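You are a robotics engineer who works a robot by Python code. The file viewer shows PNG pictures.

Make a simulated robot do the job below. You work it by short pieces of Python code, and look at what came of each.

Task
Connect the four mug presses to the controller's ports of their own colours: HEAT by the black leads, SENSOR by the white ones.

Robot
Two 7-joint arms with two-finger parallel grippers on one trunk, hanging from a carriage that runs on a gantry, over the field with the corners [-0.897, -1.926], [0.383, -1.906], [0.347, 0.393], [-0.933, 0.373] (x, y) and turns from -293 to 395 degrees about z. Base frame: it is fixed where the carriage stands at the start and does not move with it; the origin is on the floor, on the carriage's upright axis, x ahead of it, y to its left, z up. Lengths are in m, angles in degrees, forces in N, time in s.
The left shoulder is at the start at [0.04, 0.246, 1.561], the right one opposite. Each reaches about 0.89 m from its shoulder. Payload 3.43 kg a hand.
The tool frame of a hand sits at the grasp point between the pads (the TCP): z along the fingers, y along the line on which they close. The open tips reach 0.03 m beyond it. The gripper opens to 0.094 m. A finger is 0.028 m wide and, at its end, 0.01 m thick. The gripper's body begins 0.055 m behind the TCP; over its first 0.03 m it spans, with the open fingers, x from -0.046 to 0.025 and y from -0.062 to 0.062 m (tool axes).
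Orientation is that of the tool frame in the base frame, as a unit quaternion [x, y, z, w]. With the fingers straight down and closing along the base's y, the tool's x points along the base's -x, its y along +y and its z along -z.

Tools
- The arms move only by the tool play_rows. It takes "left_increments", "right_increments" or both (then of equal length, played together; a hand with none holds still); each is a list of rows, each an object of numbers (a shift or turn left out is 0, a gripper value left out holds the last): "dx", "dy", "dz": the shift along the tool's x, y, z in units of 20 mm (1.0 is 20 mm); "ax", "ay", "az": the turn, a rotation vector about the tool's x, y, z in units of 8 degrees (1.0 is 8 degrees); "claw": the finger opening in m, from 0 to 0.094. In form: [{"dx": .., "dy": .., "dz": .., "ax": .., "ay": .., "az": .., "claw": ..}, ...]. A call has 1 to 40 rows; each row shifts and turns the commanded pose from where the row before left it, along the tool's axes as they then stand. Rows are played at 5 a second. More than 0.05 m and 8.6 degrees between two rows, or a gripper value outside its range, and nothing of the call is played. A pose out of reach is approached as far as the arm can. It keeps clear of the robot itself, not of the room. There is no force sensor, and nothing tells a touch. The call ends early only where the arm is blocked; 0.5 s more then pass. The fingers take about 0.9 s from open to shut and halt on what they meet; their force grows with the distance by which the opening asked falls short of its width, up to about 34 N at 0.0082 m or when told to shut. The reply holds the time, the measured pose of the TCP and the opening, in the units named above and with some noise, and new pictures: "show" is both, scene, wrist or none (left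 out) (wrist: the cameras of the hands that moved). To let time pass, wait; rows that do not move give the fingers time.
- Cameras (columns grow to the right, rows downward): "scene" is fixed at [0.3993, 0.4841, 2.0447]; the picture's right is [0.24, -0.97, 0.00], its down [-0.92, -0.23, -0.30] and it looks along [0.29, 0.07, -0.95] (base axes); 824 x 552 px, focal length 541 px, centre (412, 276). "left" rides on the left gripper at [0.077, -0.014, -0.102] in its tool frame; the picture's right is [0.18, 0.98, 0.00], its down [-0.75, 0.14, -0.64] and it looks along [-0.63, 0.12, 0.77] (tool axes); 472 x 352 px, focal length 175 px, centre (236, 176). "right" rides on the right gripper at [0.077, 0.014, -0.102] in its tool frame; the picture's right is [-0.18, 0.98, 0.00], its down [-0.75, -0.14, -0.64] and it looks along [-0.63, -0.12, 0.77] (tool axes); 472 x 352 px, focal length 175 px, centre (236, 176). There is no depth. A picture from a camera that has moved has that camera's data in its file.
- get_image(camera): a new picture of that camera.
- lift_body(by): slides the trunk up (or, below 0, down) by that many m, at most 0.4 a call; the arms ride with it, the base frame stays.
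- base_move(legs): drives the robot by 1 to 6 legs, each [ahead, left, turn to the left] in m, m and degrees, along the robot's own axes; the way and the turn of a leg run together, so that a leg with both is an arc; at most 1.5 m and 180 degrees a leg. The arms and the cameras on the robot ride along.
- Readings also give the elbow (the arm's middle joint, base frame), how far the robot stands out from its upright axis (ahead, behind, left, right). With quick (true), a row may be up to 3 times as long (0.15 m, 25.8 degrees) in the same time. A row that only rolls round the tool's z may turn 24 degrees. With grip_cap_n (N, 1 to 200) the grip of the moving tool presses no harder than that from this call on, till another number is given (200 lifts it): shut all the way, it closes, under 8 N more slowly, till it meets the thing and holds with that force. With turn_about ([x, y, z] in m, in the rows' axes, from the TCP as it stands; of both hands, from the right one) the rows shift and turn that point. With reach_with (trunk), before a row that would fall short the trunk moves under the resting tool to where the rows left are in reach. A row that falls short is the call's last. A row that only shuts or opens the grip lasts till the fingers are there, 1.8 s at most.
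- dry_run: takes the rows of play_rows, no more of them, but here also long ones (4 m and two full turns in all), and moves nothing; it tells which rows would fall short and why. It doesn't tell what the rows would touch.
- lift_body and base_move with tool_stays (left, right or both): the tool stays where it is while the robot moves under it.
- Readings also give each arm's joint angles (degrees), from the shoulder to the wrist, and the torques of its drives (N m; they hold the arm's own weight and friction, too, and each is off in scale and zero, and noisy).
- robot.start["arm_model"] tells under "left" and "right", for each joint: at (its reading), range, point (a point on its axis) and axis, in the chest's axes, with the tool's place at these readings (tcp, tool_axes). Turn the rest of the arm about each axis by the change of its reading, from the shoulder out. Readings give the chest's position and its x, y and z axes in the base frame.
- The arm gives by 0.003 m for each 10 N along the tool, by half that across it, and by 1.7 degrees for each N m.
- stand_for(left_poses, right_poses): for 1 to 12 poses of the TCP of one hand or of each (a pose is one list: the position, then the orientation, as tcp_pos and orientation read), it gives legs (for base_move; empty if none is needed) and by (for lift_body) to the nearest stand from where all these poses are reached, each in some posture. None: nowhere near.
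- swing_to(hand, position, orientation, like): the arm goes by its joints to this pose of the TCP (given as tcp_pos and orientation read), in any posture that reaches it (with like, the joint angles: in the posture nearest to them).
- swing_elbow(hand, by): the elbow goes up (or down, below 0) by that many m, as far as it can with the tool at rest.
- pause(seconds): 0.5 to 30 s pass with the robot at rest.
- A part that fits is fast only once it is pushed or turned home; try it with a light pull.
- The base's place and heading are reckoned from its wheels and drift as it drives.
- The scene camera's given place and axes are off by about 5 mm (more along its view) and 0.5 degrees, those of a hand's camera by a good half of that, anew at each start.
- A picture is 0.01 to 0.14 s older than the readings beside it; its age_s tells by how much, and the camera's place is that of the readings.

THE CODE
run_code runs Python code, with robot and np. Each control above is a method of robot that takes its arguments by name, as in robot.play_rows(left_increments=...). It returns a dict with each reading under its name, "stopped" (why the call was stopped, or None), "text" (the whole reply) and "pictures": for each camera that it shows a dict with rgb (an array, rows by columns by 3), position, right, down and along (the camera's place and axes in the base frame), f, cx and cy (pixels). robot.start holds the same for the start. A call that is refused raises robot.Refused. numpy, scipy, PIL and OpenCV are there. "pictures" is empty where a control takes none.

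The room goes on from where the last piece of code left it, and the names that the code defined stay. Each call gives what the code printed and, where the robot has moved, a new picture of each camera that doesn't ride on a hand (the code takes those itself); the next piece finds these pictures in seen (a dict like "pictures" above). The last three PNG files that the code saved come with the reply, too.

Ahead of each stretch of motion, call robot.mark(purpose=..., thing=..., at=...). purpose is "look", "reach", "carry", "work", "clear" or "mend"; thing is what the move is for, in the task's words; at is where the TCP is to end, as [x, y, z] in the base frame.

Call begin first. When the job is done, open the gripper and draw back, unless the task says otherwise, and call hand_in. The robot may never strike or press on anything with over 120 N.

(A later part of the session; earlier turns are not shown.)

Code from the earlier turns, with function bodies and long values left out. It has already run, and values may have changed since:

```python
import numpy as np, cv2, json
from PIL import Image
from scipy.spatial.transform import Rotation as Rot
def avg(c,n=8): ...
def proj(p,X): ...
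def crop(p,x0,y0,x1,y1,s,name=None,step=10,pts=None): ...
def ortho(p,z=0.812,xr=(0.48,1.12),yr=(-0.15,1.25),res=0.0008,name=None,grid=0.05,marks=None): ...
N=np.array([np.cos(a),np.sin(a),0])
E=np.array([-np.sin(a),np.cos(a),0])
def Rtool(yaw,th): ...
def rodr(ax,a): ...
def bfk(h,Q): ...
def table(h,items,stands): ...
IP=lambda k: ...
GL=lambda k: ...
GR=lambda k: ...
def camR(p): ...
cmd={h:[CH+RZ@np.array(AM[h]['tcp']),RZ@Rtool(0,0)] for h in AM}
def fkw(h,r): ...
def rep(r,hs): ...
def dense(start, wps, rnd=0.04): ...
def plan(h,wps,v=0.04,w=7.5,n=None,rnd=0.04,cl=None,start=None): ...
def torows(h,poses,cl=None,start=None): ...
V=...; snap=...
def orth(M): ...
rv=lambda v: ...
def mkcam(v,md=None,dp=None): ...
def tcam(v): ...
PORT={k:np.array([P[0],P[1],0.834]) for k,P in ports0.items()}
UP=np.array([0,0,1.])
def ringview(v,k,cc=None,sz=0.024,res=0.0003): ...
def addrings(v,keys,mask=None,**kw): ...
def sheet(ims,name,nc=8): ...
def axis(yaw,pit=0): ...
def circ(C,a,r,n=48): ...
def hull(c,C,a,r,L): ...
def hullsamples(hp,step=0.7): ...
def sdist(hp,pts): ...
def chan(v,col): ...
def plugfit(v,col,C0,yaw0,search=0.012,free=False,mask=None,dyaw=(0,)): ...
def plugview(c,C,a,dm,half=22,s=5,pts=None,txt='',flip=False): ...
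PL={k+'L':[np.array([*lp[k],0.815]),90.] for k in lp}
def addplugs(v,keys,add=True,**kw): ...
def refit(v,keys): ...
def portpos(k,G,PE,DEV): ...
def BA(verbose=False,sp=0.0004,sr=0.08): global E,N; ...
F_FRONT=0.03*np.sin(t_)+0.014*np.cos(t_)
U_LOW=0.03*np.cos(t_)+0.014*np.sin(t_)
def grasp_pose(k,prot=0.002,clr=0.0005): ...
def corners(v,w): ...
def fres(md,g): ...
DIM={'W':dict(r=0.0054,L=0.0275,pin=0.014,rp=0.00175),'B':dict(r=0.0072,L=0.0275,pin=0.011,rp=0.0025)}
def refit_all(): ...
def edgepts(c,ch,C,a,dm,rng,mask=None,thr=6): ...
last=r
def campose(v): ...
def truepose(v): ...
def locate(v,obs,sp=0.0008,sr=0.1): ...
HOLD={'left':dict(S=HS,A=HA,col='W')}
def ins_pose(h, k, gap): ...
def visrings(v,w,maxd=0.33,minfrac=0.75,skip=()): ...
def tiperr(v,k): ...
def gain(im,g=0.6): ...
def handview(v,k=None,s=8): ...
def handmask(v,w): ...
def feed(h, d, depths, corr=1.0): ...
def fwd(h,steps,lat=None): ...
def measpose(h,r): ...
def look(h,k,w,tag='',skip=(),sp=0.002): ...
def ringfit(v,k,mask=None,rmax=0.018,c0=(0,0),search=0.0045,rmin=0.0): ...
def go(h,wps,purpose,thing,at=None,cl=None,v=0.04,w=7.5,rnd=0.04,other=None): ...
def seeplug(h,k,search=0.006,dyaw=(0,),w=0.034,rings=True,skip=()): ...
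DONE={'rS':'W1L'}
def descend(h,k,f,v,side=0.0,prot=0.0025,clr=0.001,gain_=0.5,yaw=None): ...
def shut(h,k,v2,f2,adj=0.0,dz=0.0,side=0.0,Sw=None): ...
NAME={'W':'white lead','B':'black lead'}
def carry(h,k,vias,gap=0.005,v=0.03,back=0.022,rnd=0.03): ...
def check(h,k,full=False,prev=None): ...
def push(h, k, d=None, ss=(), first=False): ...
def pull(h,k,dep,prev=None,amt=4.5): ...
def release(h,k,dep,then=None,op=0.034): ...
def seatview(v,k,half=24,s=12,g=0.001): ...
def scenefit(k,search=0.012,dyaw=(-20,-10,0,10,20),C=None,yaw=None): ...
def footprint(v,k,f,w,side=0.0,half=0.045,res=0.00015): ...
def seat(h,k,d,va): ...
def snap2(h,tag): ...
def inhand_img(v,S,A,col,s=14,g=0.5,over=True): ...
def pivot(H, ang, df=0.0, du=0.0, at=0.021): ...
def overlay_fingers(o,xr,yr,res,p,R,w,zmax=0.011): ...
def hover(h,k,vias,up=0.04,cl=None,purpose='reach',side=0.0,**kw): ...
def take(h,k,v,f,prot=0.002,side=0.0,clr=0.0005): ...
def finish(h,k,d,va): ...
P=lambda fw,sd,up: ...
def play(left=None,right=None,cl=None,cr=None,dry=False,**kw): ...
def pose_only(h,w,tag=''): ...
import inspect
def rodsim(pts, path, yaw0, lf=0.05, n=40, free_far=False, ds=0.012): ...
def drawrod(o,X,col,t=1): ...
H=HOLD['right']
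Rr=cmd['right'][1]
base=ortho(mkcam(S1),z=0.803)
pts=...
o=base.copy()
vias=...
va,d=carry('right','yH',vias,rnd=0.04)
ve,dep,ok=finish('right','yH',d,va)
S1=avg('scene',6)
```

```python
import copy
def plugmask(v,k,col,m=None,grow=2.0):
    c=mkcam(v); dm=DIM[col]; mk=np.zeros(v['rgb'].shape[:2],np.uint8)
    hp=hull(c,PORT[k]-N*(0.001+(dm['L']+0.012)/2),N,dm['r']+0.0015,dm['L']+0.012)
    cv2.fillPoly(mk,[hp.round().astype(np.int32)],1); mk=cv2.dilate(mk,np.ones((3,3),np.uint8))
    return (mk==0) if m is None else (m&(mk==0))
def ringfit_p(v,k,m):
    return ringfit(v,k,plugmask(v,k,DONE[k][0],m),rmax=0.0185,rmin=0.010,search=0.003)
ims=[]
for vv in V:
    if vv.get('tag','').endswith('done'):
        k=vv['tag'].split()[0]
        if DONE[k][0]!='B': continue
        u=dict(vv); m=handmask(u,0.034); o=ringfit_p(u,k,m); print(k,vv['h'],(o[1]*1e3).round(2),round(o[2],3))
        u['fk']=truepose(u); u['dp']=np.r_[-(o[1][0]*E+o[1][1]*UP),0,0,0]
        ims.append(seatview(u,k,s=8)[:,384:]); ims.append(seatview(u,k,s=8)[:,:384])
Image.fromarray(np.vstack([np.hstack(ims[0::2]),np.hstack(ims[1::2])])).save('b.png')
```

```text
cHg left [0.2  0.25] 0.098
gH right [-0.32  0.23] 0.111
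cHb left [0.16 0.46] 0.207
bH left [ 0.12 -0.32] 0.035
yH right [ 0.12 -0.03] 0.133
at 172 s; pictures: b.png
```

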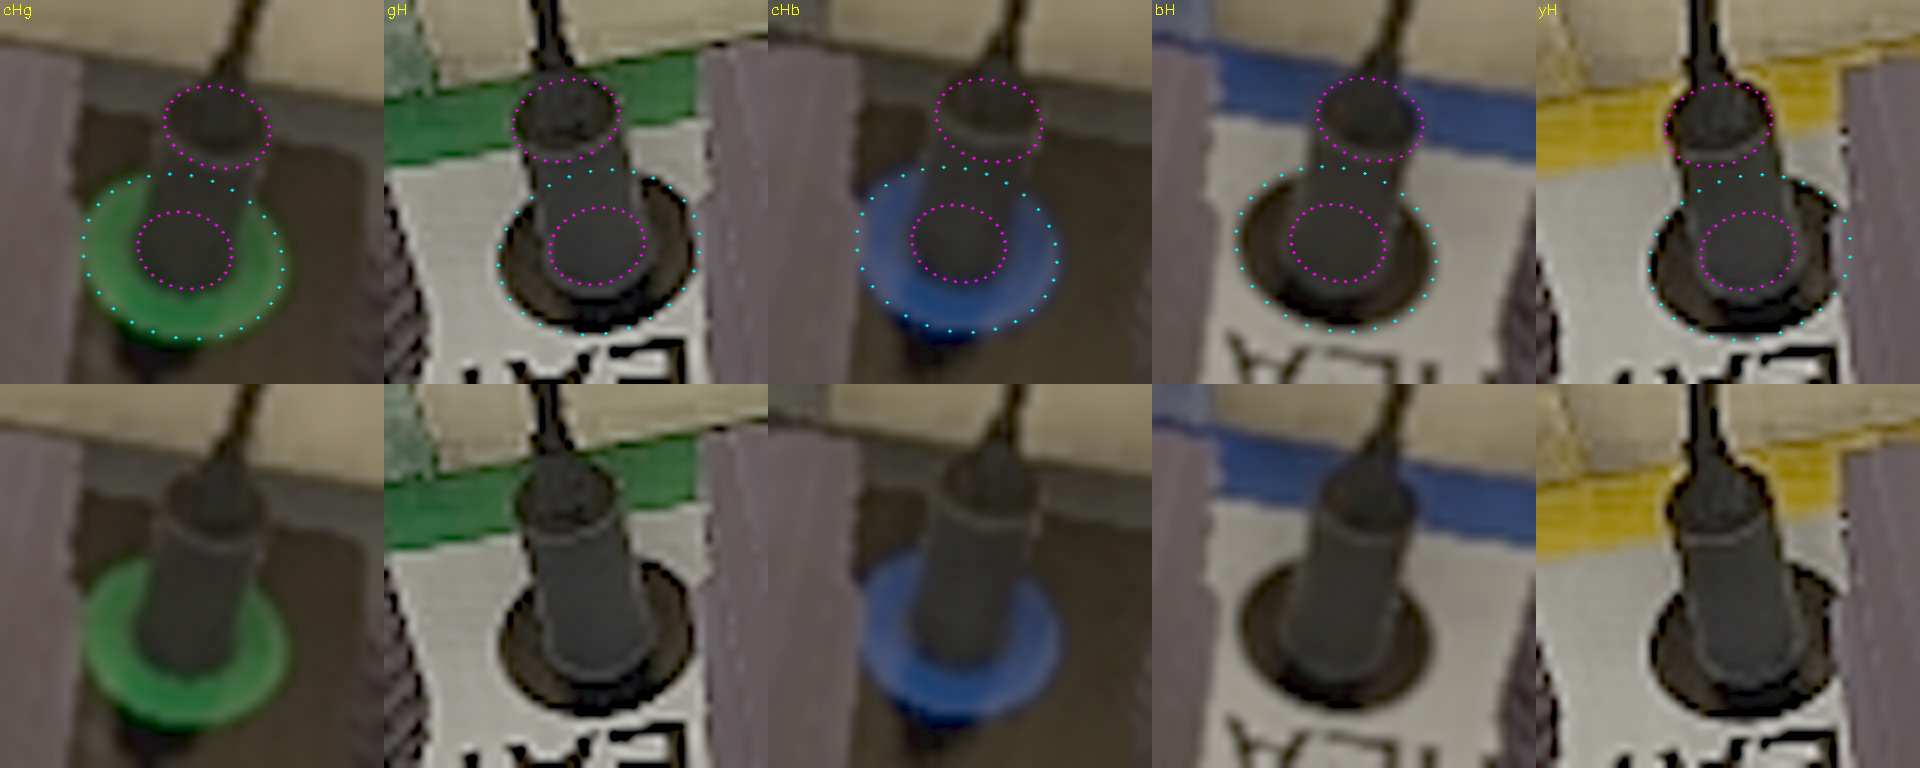

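```python
def seatcmp(cols,keys=None):
    ims=[]
    for vv in V:
        if vv.get('tag','').endswith('done'):
            k=vv['tag'].split()[0]
            if DONE[k][0] not in cols or (keys and k not in keys): continue
            u=dict(vv); m=handmask(u,0.034); o=ringfit_p(u,k,m); print(k,vv['h'],(o[1]*1e3).round(2),round(o[2],3))
            u['fk']=truepose(u); u['dp']=np.r_[-(o[1][0]*E+o[1][1]*UP),0,0,0]
            sv=seatview(u,k,s=8); ims.append(np.vstack([sv[:,384:],sv[:,:384]]))
    return np.hstack(ims)
Image.fromarray(seatcmp('W')).save('b.png')
ims=[]
for vv in V:
    if vv.get('tag') in ('cHg','cHb','bH'): print(vv['tag'],vv['cmd'][0].round(4),np.round(vv['read']['left_tcp_pos'],4),truepose(vv)[0].round(4),vv['read']['left_joint torques'])
sel=[[vv for vv in V if vv.get('tag')==t][-2:] for t in ('cHg','cHb','bH')]
Image.fromarray(np.hstack([gain(crop(vv,215,120,255,190,8)) for s_ in sel for vv in s_])).save('a.png')
```

```text
rS left [-1.41  4.9 ] 0.722
cSr left [ 0.13 -0.51] 0.043
cSy left [-0.79 -2.55] 0.278
cSb left [ 0.03 -0.65] 0.043
cHg [0.9301 0.7265 0.8644] [0.9302 0.7272 0.8652] [0.9284 0.7268 0.8647] [12.14, 7.22, 1.02, 8.92, 0.04, 0.3, -0.14]
cHg [0.9416 0.7257 0.8645] [0.9397 0.7277 0.865 ] [0.9376 0.7266 0.8648] [13.77, 8.12, 0.89, 8.63, 0.47, 1.0, -0.08]
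cHg [0.9561 0.7259 0.8665] [0.9456 0.7271 0.8646] [0.9442 0.7269 0.8651] [21.58, 9.3, 0.7, 10.31, 0.85, 4.03, -0.19]
cHg [0.9591 0.726  0.867 ] [0.946  0.7271 0.8644] [0.9446 0.7269 0.8649] [22.91, 10.1, 0.22, 10.29, 1.12, 5.11, -0.11]
cHg [0.9409 0.7257 0.8633] [0.9454 0.7282 0.8654] [0.9436 0.7267 0.864 ] [11.12, 6.43, 0.76, 8.37, -0.27, -0.4, -0.2]
cHb [0.9322 0.5875 0.8648] [0.9324 0.5885 0.867 ] [0.9298 0.5874 0.8664] [15.44, 8.61, 8.3, 6.03, 0.42, -0.1, -0.14]
cHb [0.9446 0.5879 0.8634] [0.9416 0.5888 0.8641] [0.9403 0.5879 0.8641] [17.56, 9.7, 9.6, 4.19, 1.48, -0.5, -0.19]
cHb [0.9591 0.5882 0.8654] [0.9486 0.5888 0.8635] [0.946  0.5877 0.8639] [25.62, 9.27, 13.04, 4.77, 4.59, -0.83, -0.13]
cHb [0.9432 0.5879 0.8622] [0.9479 0.588  0.8632] [0.9455 0.5876 0.8635] [15.29, 7.85, 7.37, 6.45, -0.1, 0.22, -0.23]
bH [0.9273 0.8968 0.8651] [0.9282 0.8992 0.8662] [0.9268 0.8982 0.8666] [10.96, 12.7, 1.68, 9.09, -0.02, 0.4, -0.14]
bH [0.9378 0.8955 0.8638] [0.9365 0.8964 0.8641] [0.9351 0.8969 0.865 ] [13.53, 13.05, 1.06, 8.43, 0.26, 1.05, -0.14]
bH [0.9523 0.8957 0.8658] [0.944  0.8975 0.8655] [0.942  0.8972 0.8656] [19.29, 12.47, 0.18, 9.55, 0.64, 3.77, -0.18]
bH [0.9375 0.8955 0.8626] [0.9427 0.8973 0.8657] [0.9412 0.8967 0.8647] [9.03, 11.4, 0.95, 7.48, -0.58, -0.64, -0.22]
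at 172 s; pictures: b.png, a.png
```

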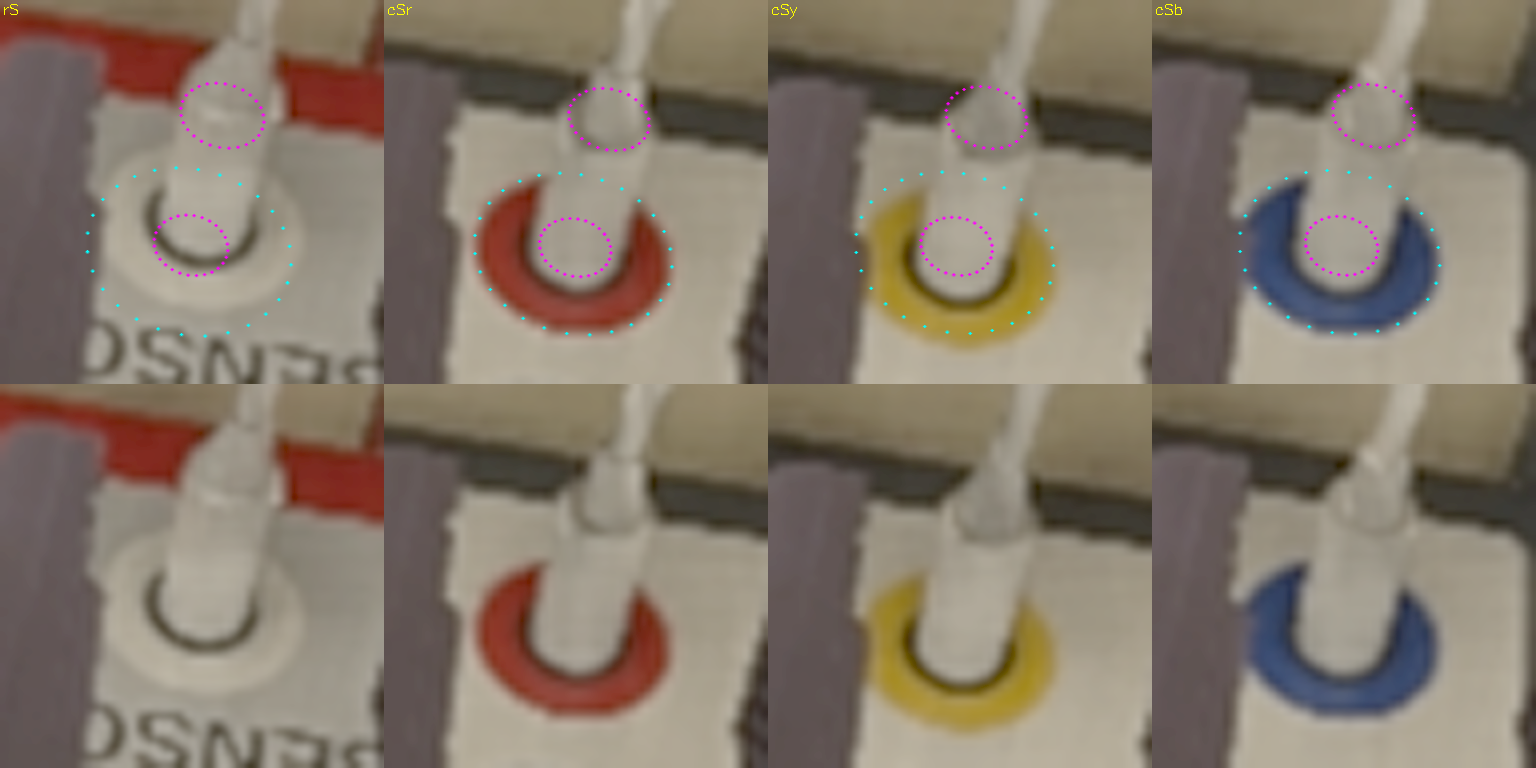

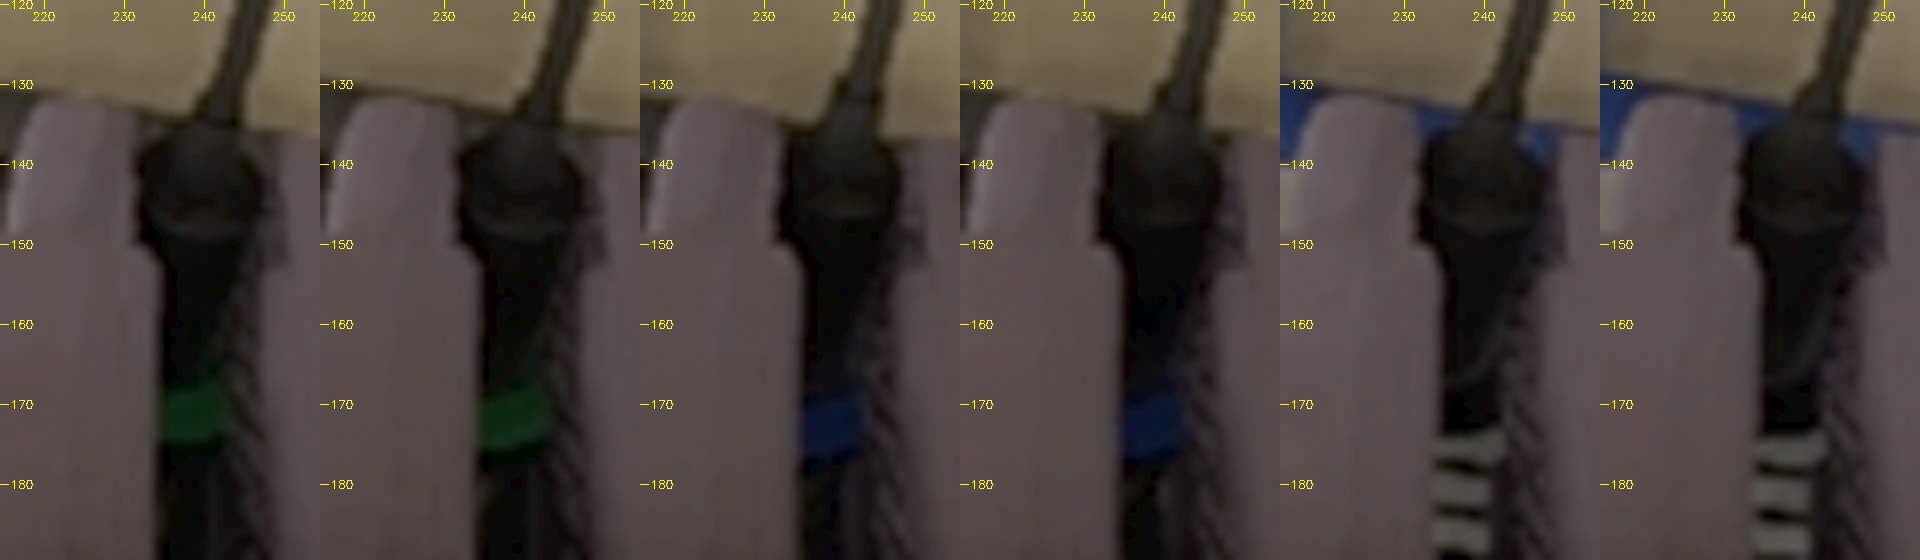

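```python
S=scenefit('W3R',search=0.006)
via=[(np.array([0.87,0.125,0.905]),Rtool(-20,20)),(np.array([0.78,0.21,0.895]),Rtool(-78,20))]
v,f=hover('right','W3R',via,search=0.006,dyaw=(-5,0,5))
```

```text
W3R was [0.7466 0.2141 0.8052] -89.2 scene [0.7486 0.214  0.8052] -93.2 rms 0.38 n 32
DRY 14 every row is in reach
right cmd [0.7497 0.2334 0.8733] meas-cmd [ 1.7 -0.6  0.9] [-0.03 -0.04  0.2 ] fk-cmd [-0.5 -0.9  1.3] [-0.09  0.05  0.06] w 0.0342
   q [18.7, 1.9, -45.0, 86.0, -9.3, -108.6, 128.6] tau [13.92, -7.1, 2.3, 8.85, 0.14, -0.26, -0.07] chest z 1.3509 t 175.2 stopped None
W3R was [0.7486 0.214  0.8052] -93.2 now [0.7482 0.2132 0.8052] -93.0 rms 0.20 n 58
true-cmd [-0.3 -1.1  1.2] tip clearance 41.7
at 175 s; pictures: scene, a.png, b.png
```

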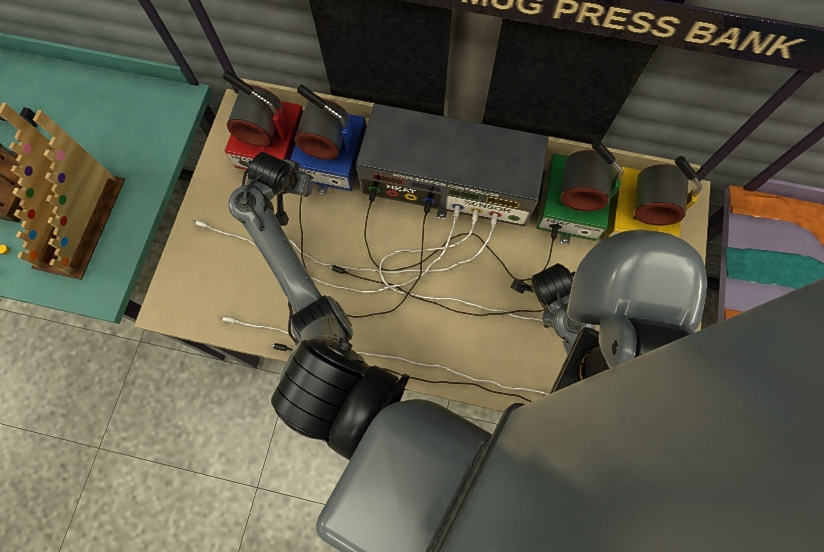

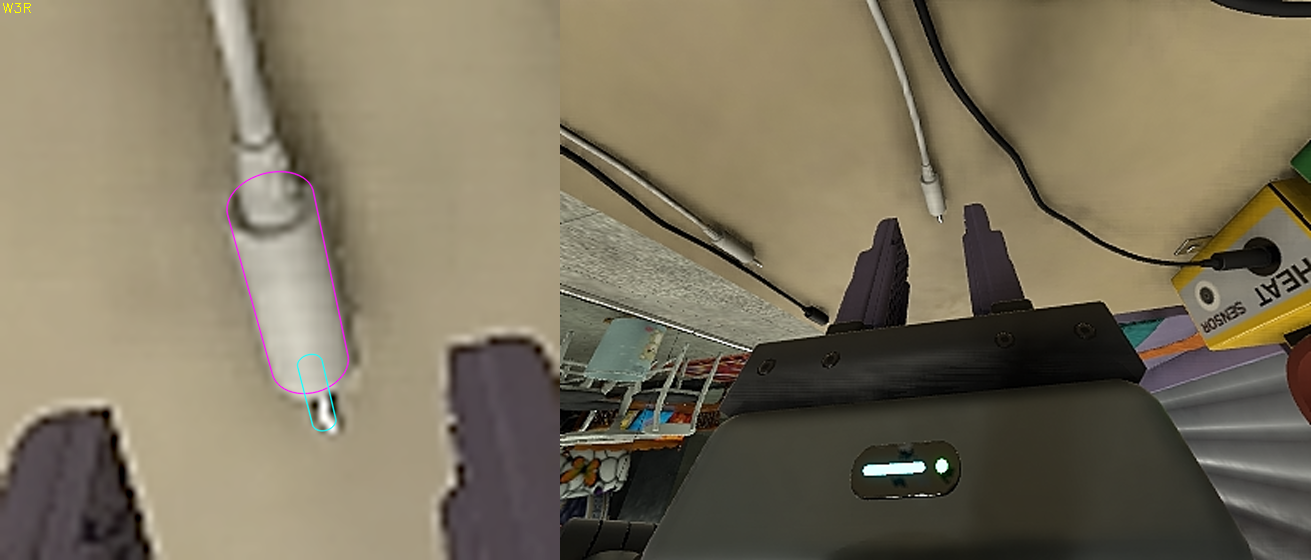

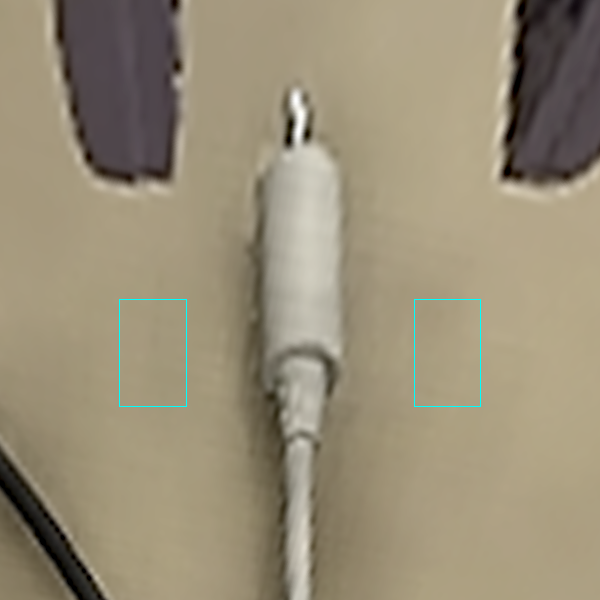

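```python
v2,f2,v3=take('right','W3R',v,f)
print(v3 is not None, last['right_grip_width'])
```

```text
right cmd [0.7491 0.2254 0.8325] meas-cmd [1.7 1.1 2.1] [-0.04 -0.03  0.01] fk-cmd [ 0.3 -0.3  0.3] [-0.1   0.04  0.02] w 0.0342
   q [18.8, 2.8, -46.6, 80.1, -8.5, -102.0, 129.1] tau [13.1, -5.47, 2.93, 8.54, 0.21, -0.23, -0.04] chest z 1.3509 t 176.5 stopped None
W3R was [0.7482 0.2132 0.8052] -93.0 now [0.7479 0.2113 0.8052] -92.1 rms 0.24 n 56
true-cmd [ 0.2 -0.2  0.7] tip clearance 0.5
protrusion 4.5 side -0.7
low minus hover along axis 1.9
right cmd [0.7491 0.2248 0.8325] meas-cmd [1.9 1.3 1.3] [-0.12  0.06 -0.  ] fk-cmd [-0.2  0.1  0.4] [-0.05 -0.03 -0.05] w 0.0108
   q [18.7, 2.9, -46.6, 80.3, -8.4, -102.0, 129.1] tau [11.7, -4.24, 2.73, 7.05, 0.24, -0.15, -0.06] chest z 1.3509 t 177.3 stopped None
shoulder in tool [-0.0146  0.      0.0351] lean 20.09 protrusion 2.3 clearance 0.4
True 0.0108
at 177 s; pictures: scene, a.png, b.png
```

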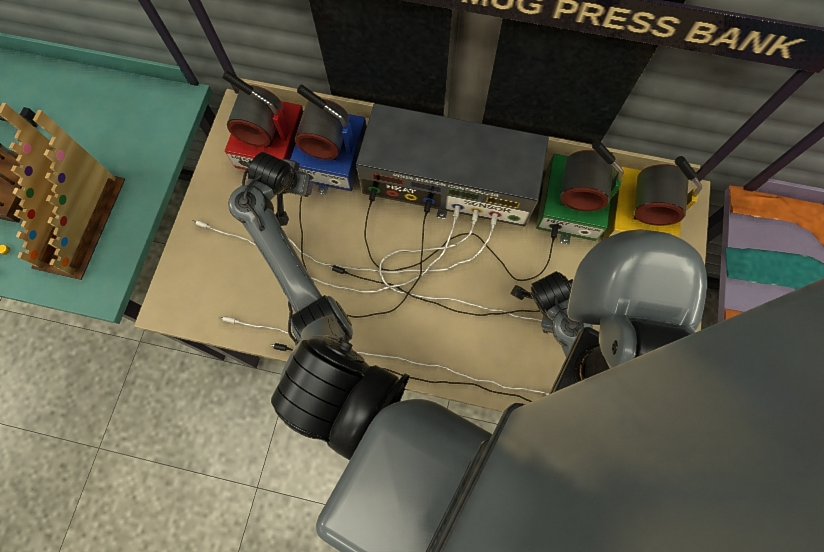

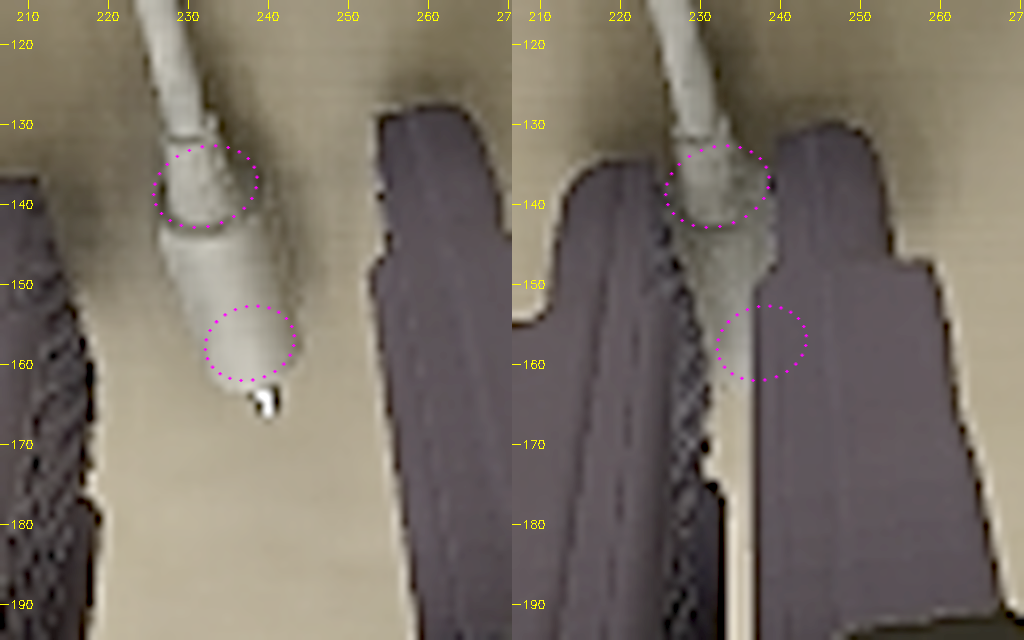

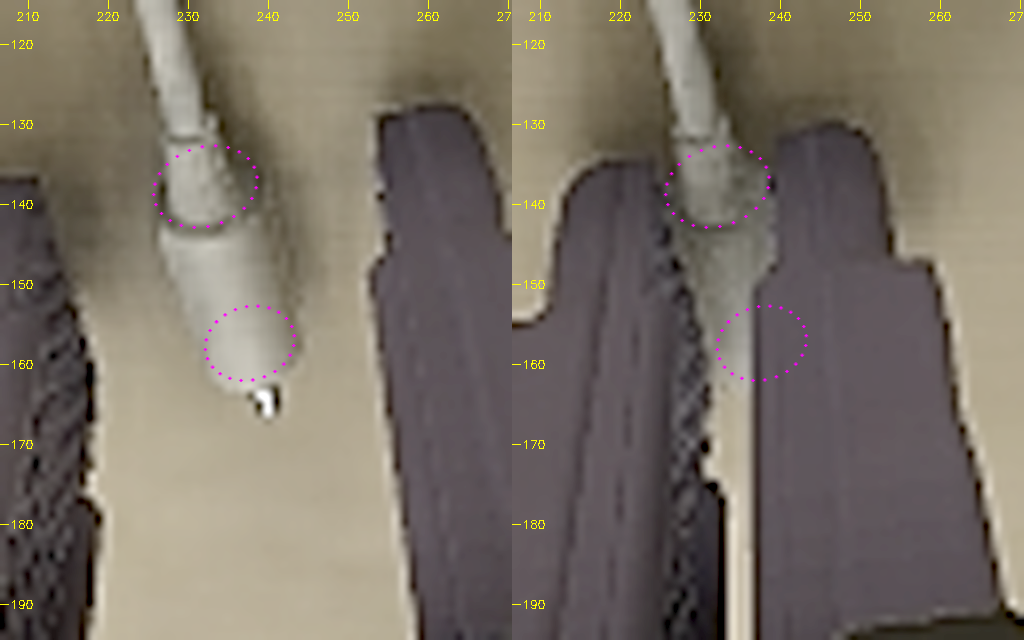

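```python
H=HOLD['right']; H['S']=H['S']+H['A']*0.001
vias=[(np.array([0.748,0.195,0.856]),Rtool(-92,20)),(np.array([0.755,0.09,0.868]),Rtool(-78,20)),(np.array([0.81,0.035,0.872]),Rtool(-38,20)),(np.array([0.875,0.038,0.872]),Rtool(-6,20))]
va,d=carry('right','yS',vias,rnd=0.05)
```

```text
DRY 19 every row is in reach
right cmd [0.9374 0.0414 0.8666] meas-cmd [3.  1.3 0.4] [-0.16  0.16  0.01] fk-cmd [0.8 1.1 0.5] [-0.07  0.13  0.1 ] w 0.0107
   q [42.9, 11.0, -27.5, 48.3, -45.8, -53.9, 47.2] tau [22.34, 0.54, 3.64, 8.06, 0.51, 0.09, -0.04] chest z 1.3506 t 181.5 stopped None
gS [-0.1  0.1] s=0.046; 
dp [-0.06  0.01 -0.07] [-0.  0.  0.] res px [[-0.0, -0.0]]
yS pin tip: gap 4.1  left 0.82  up 0.29 mm;  axis yaw 0.05 pitch -0.15
at 182 s; pictures: scene, a.png
```

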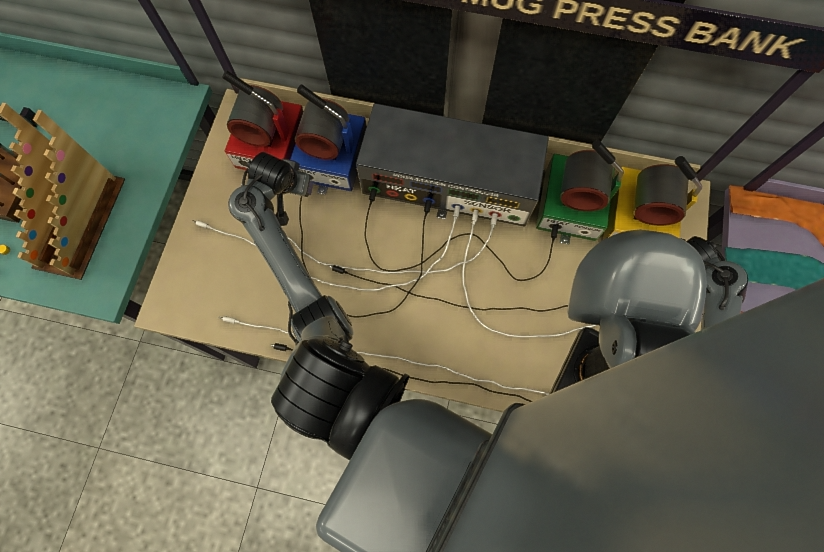

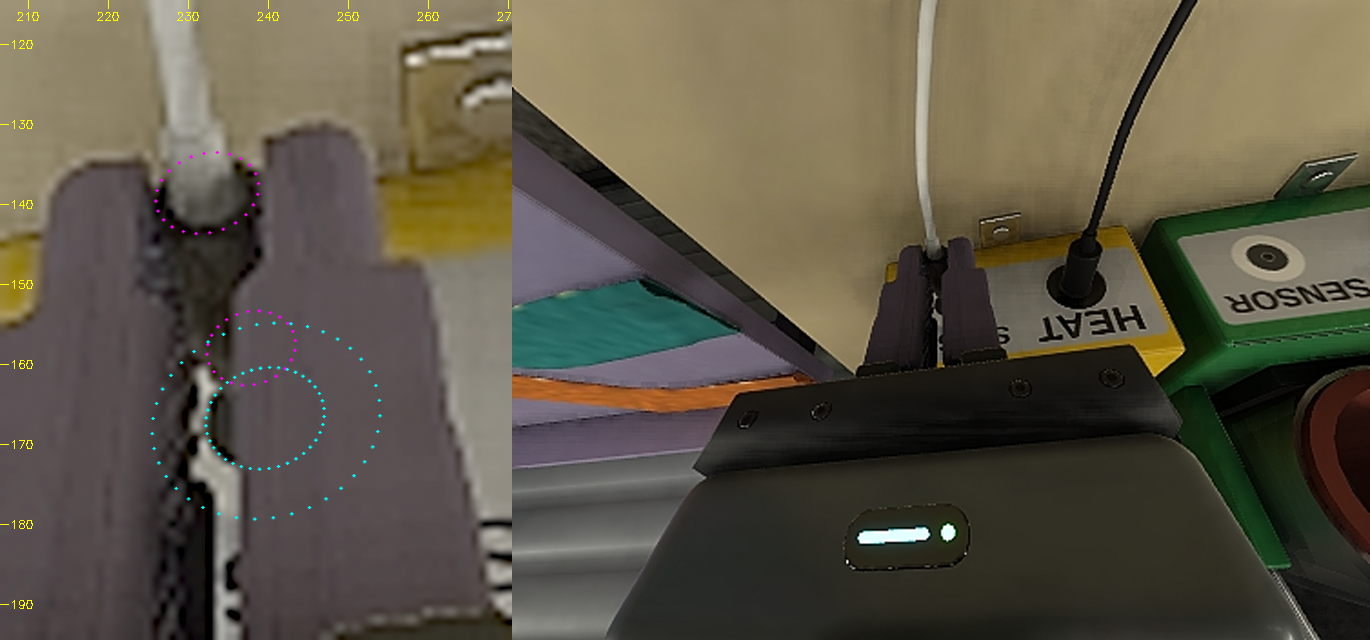

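```python
def look(h,k,w,tag='',skip=(),sp=0.002):
    v=snap(h,tag=k+tag)
    pm,Rm=measpose(h,last); pf,Rf=v['fk']
    v['dp']=np.r_[(pm-pf)*(1.0 if np.linalg.norm(pm-pf)>0.002 else 0.3),0.5*Rot.from_matrix(Rm@Rf.T).as_rotvec()]
    v['fk']=truepose(v); v['dp']=np.zeros(6)
    ks,m=visrings(v,w,minfrac=0.6,skip=skip); obs=[]; ims=[]
    for kk in ks:
        o=ringfit(v,kk,m,rmax=0.018,search=0.0045)
        if o is None: continue
        print(kk,(o[1]*1e3).round(1),'s=%.3f'%o[2],end='; ')
        if o[2]<0.12: obs.append((kk,o[0],0.15))
    ks2,_=visrings(v,w,minfrac=0.85,skip=(k,),maxd=0.25)
    for kk in ks2:
        if kk not in DONE or kk in ('rS','bS','gS','yS','cSy'): continue
        o=ringfit(v,kk,plugmask(v,kk,DONE[kk][0],m),rmax=0.0185,rmin=0.010,search=0.0045)
        if o is None: continue
        print('['+kk+']',(o[1]*1e3).round(1),'s=%.3f'%o[2],end='; ')
        if o[2]<0.22: obs.append((kk,o[0],0.4))
    print()
    if obs: locate(v,obs,sp=sp,sr=0.08)
    v['obs']=obs; v['ims']=ims
    return v,tiperr(v,k)
va,d=check('right','yS',full=True)
if np.abs(d-(d@N)*N).max()<0.002:
    ve,dep,ok=finish('right','yS',d,va)
    print(dep,ok)
```

```text
gS [-0.1  0.1] s=0.046; [yH] [0.4 0.2] s=0.160; 
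dp [-0.55 -0.5   0.23] [0.01 0.   0.  ] res px [[0.01, 0.01], [-0.14, -0.08]]
yS pin tip: gap 4.6  left 0.33  up 0.59 mm;  axis yaw 0.06 pitch -0.15
right cmd [0.947  0.0412 0.8663] meas-cmd [-0.   1.5 -2.1] [-0.07  0.28  0.14] fk-cmd [-1.2  0.5 -0.1] [-0.03  0.33  0.08] w 0.0107
   q [44.7, 10.0, -27.9, 44.7, -44.5, -52.9, 45.6] tau [24.41, -0.87, 4.46, 8.94, 0.82, 0.54, 0.01] chest z 1.3507 t 182.6 stopped None
gS [-0.5 -1.2] s=0.049; [yH] [ 0.  -1.2] s=0.159; 
dp [-0.53 -0.07  1.54] [ 0.01 -0.    0.01] res px [[0.02, 0.0], [-0.16, 0.07]]
yS pin tip: gap -2.4  left 0.18  up -1.09 mm;  axis yaw 0.12 pitch -0.30
right cmd [0.964  0.0415 0.8687] meas-cmd [-5.9  2.1 -2.6] [-0.17  1.33  0.01] fk-cmd [-4.7  0.8  0.5] [-0.15  1.09  0.19] w 0.0107
   q [48.4, 7.8, -28.2, 37.9, -42.7, -51.9, 42.8] tau [28.59, -1.82, 4.94, 10.86, 2.49, 2.14, 0.05] chest z 1.351 t 183.8 stopped None
gS [-1.6  1.4] s=0.055; [yH] [0.2 1.1] s=0.150; 
dp [-1.96 -0.79  0.19] [-0.01  0.    0.03] res px [[0.02, -0.03], [-0.23, 0.2]]
yS pin tip: gap -11.6  left 0.15  up -1.15 mm;  axis yaw 0.13 pitch -1.22
right cmd [0.9491 0.0413 0.8651] meas-cmd [7.4 0.7 0.5] [-0.16 -0.42  0.01] fk-cmd [ 2.6 -0.1 -0.8] [-0.11 -0.26 -0.03] w 0.0107
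   q [45.5, 9.5, -28.4, 42.9, -42.8, -51.8, 44.3] tau [20.75, 0.43, 3.06, 6.78, -0.42, -0.46, -0.06] chest z 1.3498 t 184.7 stopped None
gS [-2.2  0.2] s=0.051; [yH] [-1.2  0.2] s=0.155; 
dp [-1.31  0.71  0.72] [0.01 0.   0.02] res px [[0.02, -0.01], [-0.08, 0.06]]
yS pin tip: gap -11.4  left -0.01  up -0.08 mm;  axis yaw 0.00 pitch 0.34
depth before 11.6 under pull 11.4
11.617187065335674 True
at 185 s; pictures: scene, a.png
```

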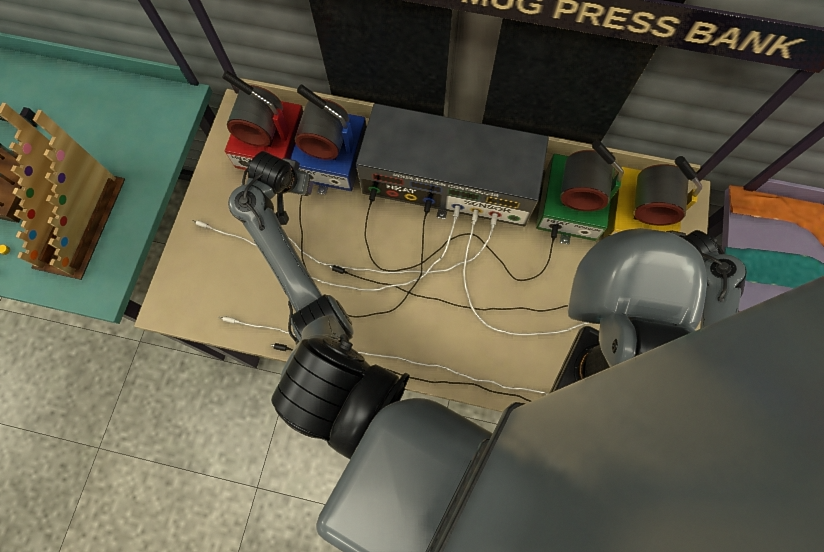

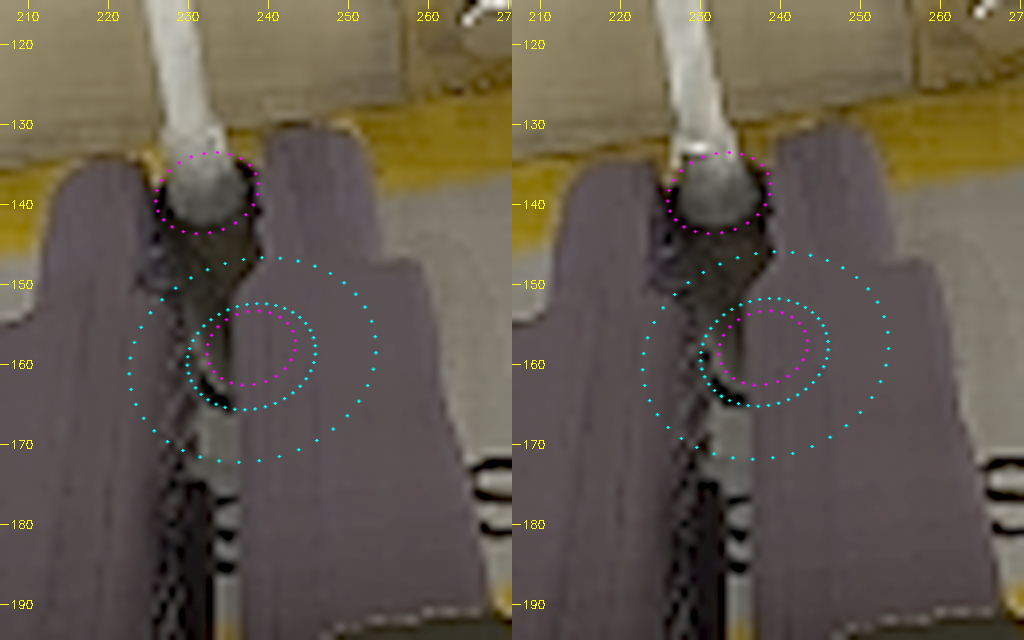

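```python
v=release('right','yS',dep)
S1=avg('scene',6); S1['h']='scene'
ortho(mkcam(S1),z=0.803,name='b.png')
S=scenefit('B2L',search=0.008); Image.open('b.png').save('a.png')
ortho(mkcam(S1),z=0.803,xr=(0.62,1.0),yr=(0.45,1.0),res=0.0004,name='b.png')
print(DONE)
```

```text
right cmd [0.9236 0.0409 0.896 ] meas-cmd [2.5 0.3 0.3] [-0.25  0.05 -0.12] fk-cmd [0.9 0.1 0.4] [-0.17 -0.1  -0.03] w 0.0337
   q [40.7, 13.0, -24.3, 57.3, -54.2, -58.6, 54.3] tau [22.16, 0.31, 4.14, 7.83, 0.46, 0.04, -0.06] chest z 1.35 t 186.3 stopped None
dp [-0.18 -0.1  -0.35] [-0.01  0.    0.  ] res px [[-0.01, -0.02]]
B2L was [0.7589 0.76   0.8068] 82.8 scene [0.7598 0.7629 0.8068] 83.3 rms 0.16 n 38
{'rS': 'W1L', 'cHg': 'B1L', 'cSr': 'W1R', 'gH': 'B1R', 'cSy': 'W3L', 'cSb': 'W2R', 'cHb': 'B3R', 'bH': 'B3L', 'yH': 'B2R', 'yS': 'W3R'}
at 186 s; pictures: scene, c.png, a.png, b.png
```

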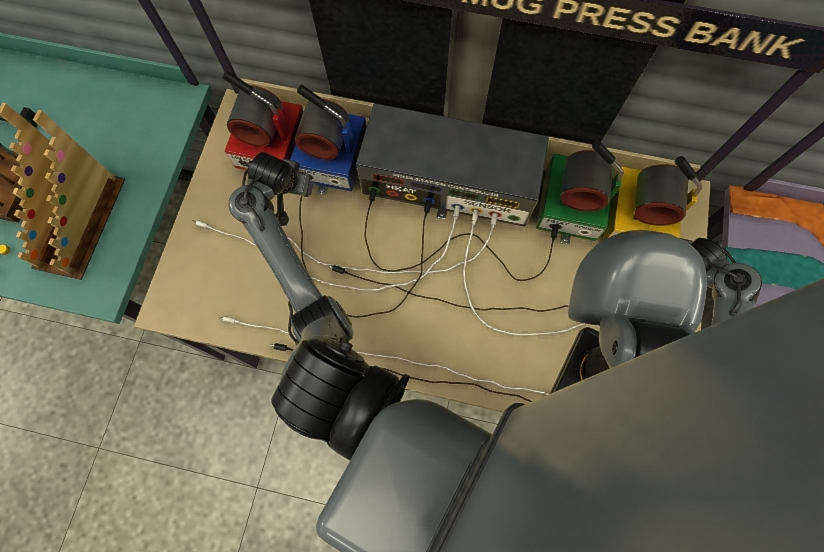

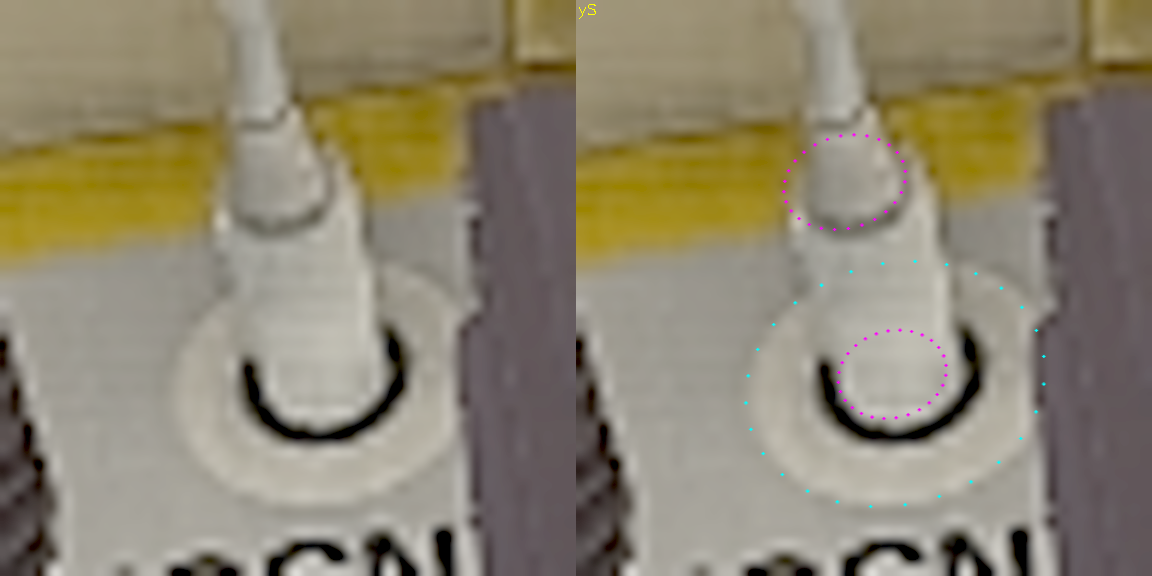

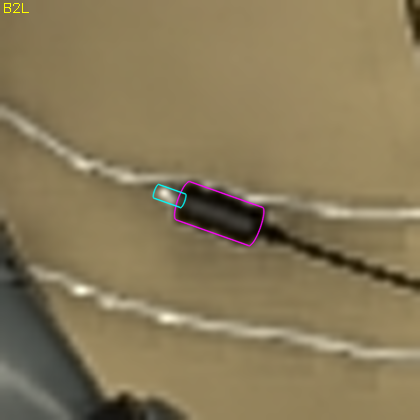

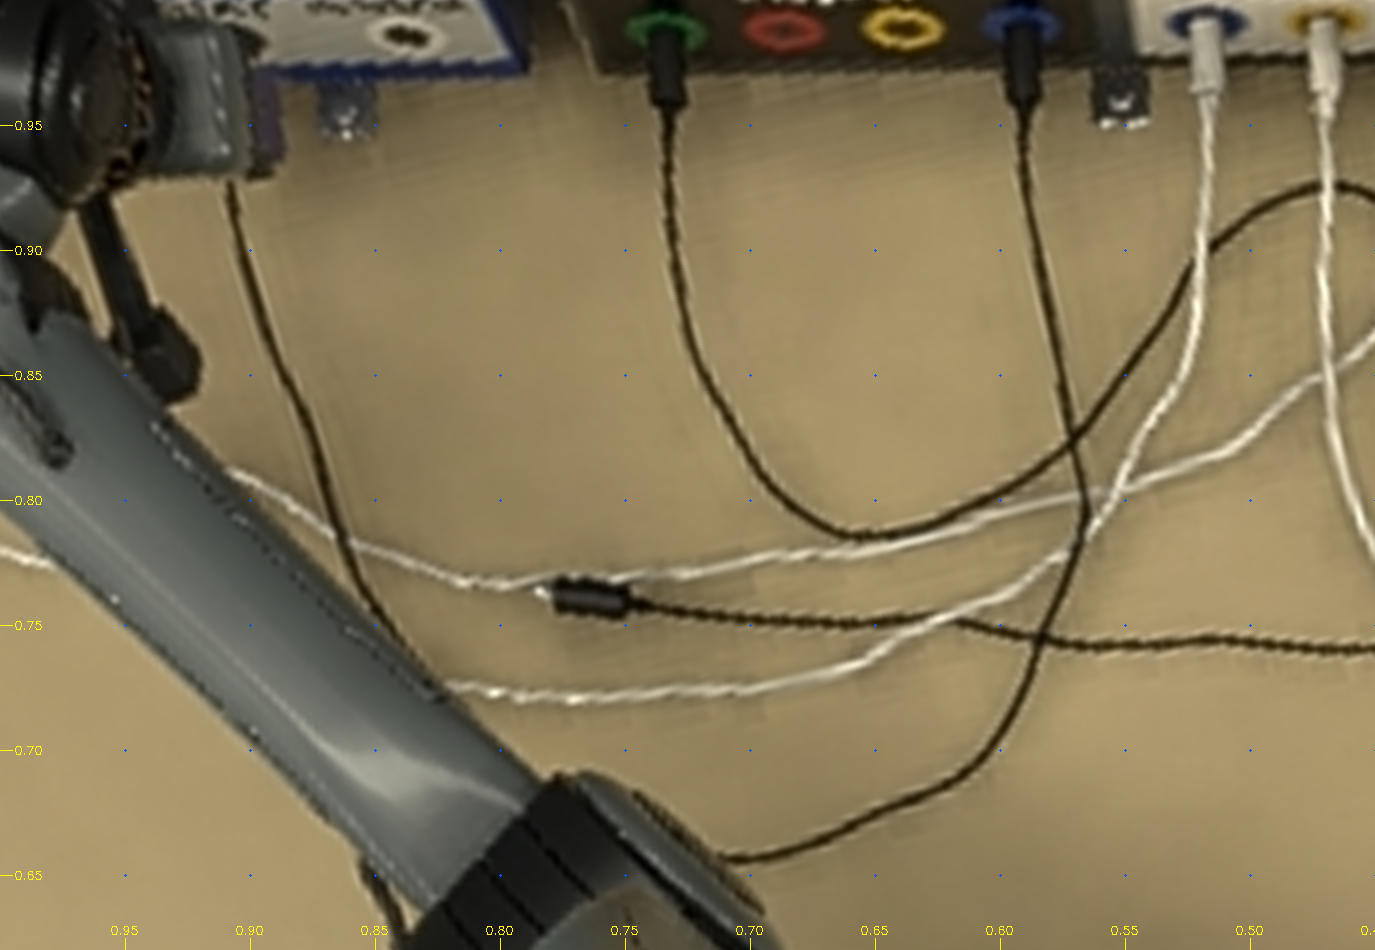

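```python
go('right',[(np.array([0.86,0.02,0.93]),Rtool(-8,19)),(np.array([0.69,-0.14,0.985]),Rtool(-40,15))],'clear',NAME['W'])
g=grasp_pose('B2L'); ax_=axis(PL['B2L'][1])
hv=(g[0]-ax_*0.034+UP*0.032,g[1])
r=go('left',[(np.array([0.865,0.86,0.905]),Rtool(12,20)),(np.array([0.77,0.74,0.89]),Rtool(72,20)),hv],'reach',NAME['B'],at=g[0],cl=0.012)
w=last['left_grip_width']
v,f=seeplug('left','B2L',w=w,search=0.004,dyaw=(-4,0,4))
def localview(v,C,yaw,z=0.802,a0=-0.09,a1=0.04,b=0.05,res=0.00015,rects=(),name='b.png'):
    c=mkcam(v); a=axis(yaw); l=np.cross(UP,a)
    A,B=np.meshgrid(np.arange(a1,a0,-res),np.arange(b,-b,-res),indexing='ij')
    X=C+A[...,None]*a+B[...,None]*l; X[...,2]=z; uv=proj(c,X).astype(np.float32)
    o=gain(cv2.remap(c['rgb'],uv[...,0],uv[...,1],cv2.INTER_CUBIC),0.8); T=lambda aa,bb:(int((b-bb)/res),int((a1-aa)/res))
    for aa in np.arange(np.ceil(a0*100),a1*100):
        cv2.putText(o,'%d'%(aa*10),(2,T(aa/100,0)[1]+4),0,0.4,(255,255,0),1)
        for bb in np.arange(np.ceil(-b*100),b*100): cv2.circle(o,T(aa/100,bb/100),1,(0,90,255),-1)
    for bb in np.arange(np.ceil(-b*100),b*100): cv2.putText(o,'%d'%(bb*10),(T(0,bb/100)[0]-8,12),0,0.4,(255,255,0),1)
    for (aa0,aa1,bb0,bb1) in rects: cv2.rectangle(o,T(aa0,bb0),T(aa1,bb1),(0,255,255),1)
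    if name: Image.fromarray(o).save(name)
    return o
localview(v,f['C'],f['yaw'])
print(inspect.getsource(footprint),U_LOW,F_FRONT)
```

```text
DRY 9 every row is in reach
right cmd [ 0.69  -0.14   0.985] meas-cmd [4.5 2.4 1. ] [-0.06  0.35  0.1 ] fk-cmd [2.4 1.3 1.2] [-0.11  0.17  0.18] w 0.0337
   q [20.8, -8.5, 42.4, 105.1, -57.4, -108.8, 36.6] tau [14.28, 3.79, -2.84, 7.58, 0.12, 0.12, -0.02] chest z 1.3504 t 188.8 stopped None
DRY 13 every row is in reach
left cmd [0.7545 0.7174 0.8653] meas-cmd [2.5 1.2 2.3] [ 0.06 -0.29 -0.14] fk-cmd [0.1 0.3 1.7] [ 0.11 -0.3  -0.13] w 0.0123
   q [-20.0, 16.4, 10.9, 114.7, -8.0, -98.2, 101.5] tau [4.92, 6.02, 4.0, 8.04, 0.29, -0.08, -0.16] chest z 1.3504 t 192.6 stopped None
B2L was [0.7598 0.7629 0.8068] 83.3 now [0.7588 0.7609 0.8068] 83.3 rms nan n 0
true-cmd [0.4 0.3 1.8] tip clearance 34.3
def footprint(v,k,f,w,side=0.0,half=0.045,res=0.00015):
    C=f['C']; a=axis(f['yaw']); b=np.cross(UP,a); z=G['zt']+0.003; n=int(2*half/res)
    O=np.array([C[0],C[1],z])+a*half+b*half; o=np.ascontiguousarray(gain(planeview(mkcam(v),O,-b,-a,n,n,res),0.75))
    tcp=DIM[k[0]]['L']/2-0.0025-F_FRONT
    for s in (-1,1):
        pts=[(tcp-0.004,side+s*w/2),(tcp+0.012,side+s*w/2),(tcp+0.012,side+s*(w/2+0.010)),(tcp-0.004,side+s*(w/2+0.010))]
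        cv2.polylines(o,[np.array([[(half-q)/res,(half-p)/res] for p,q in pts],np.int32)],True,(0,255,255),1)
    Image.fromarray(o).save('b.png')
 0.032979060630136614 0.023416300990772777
at 193 s; pictures: scene, a.png, b.png
```

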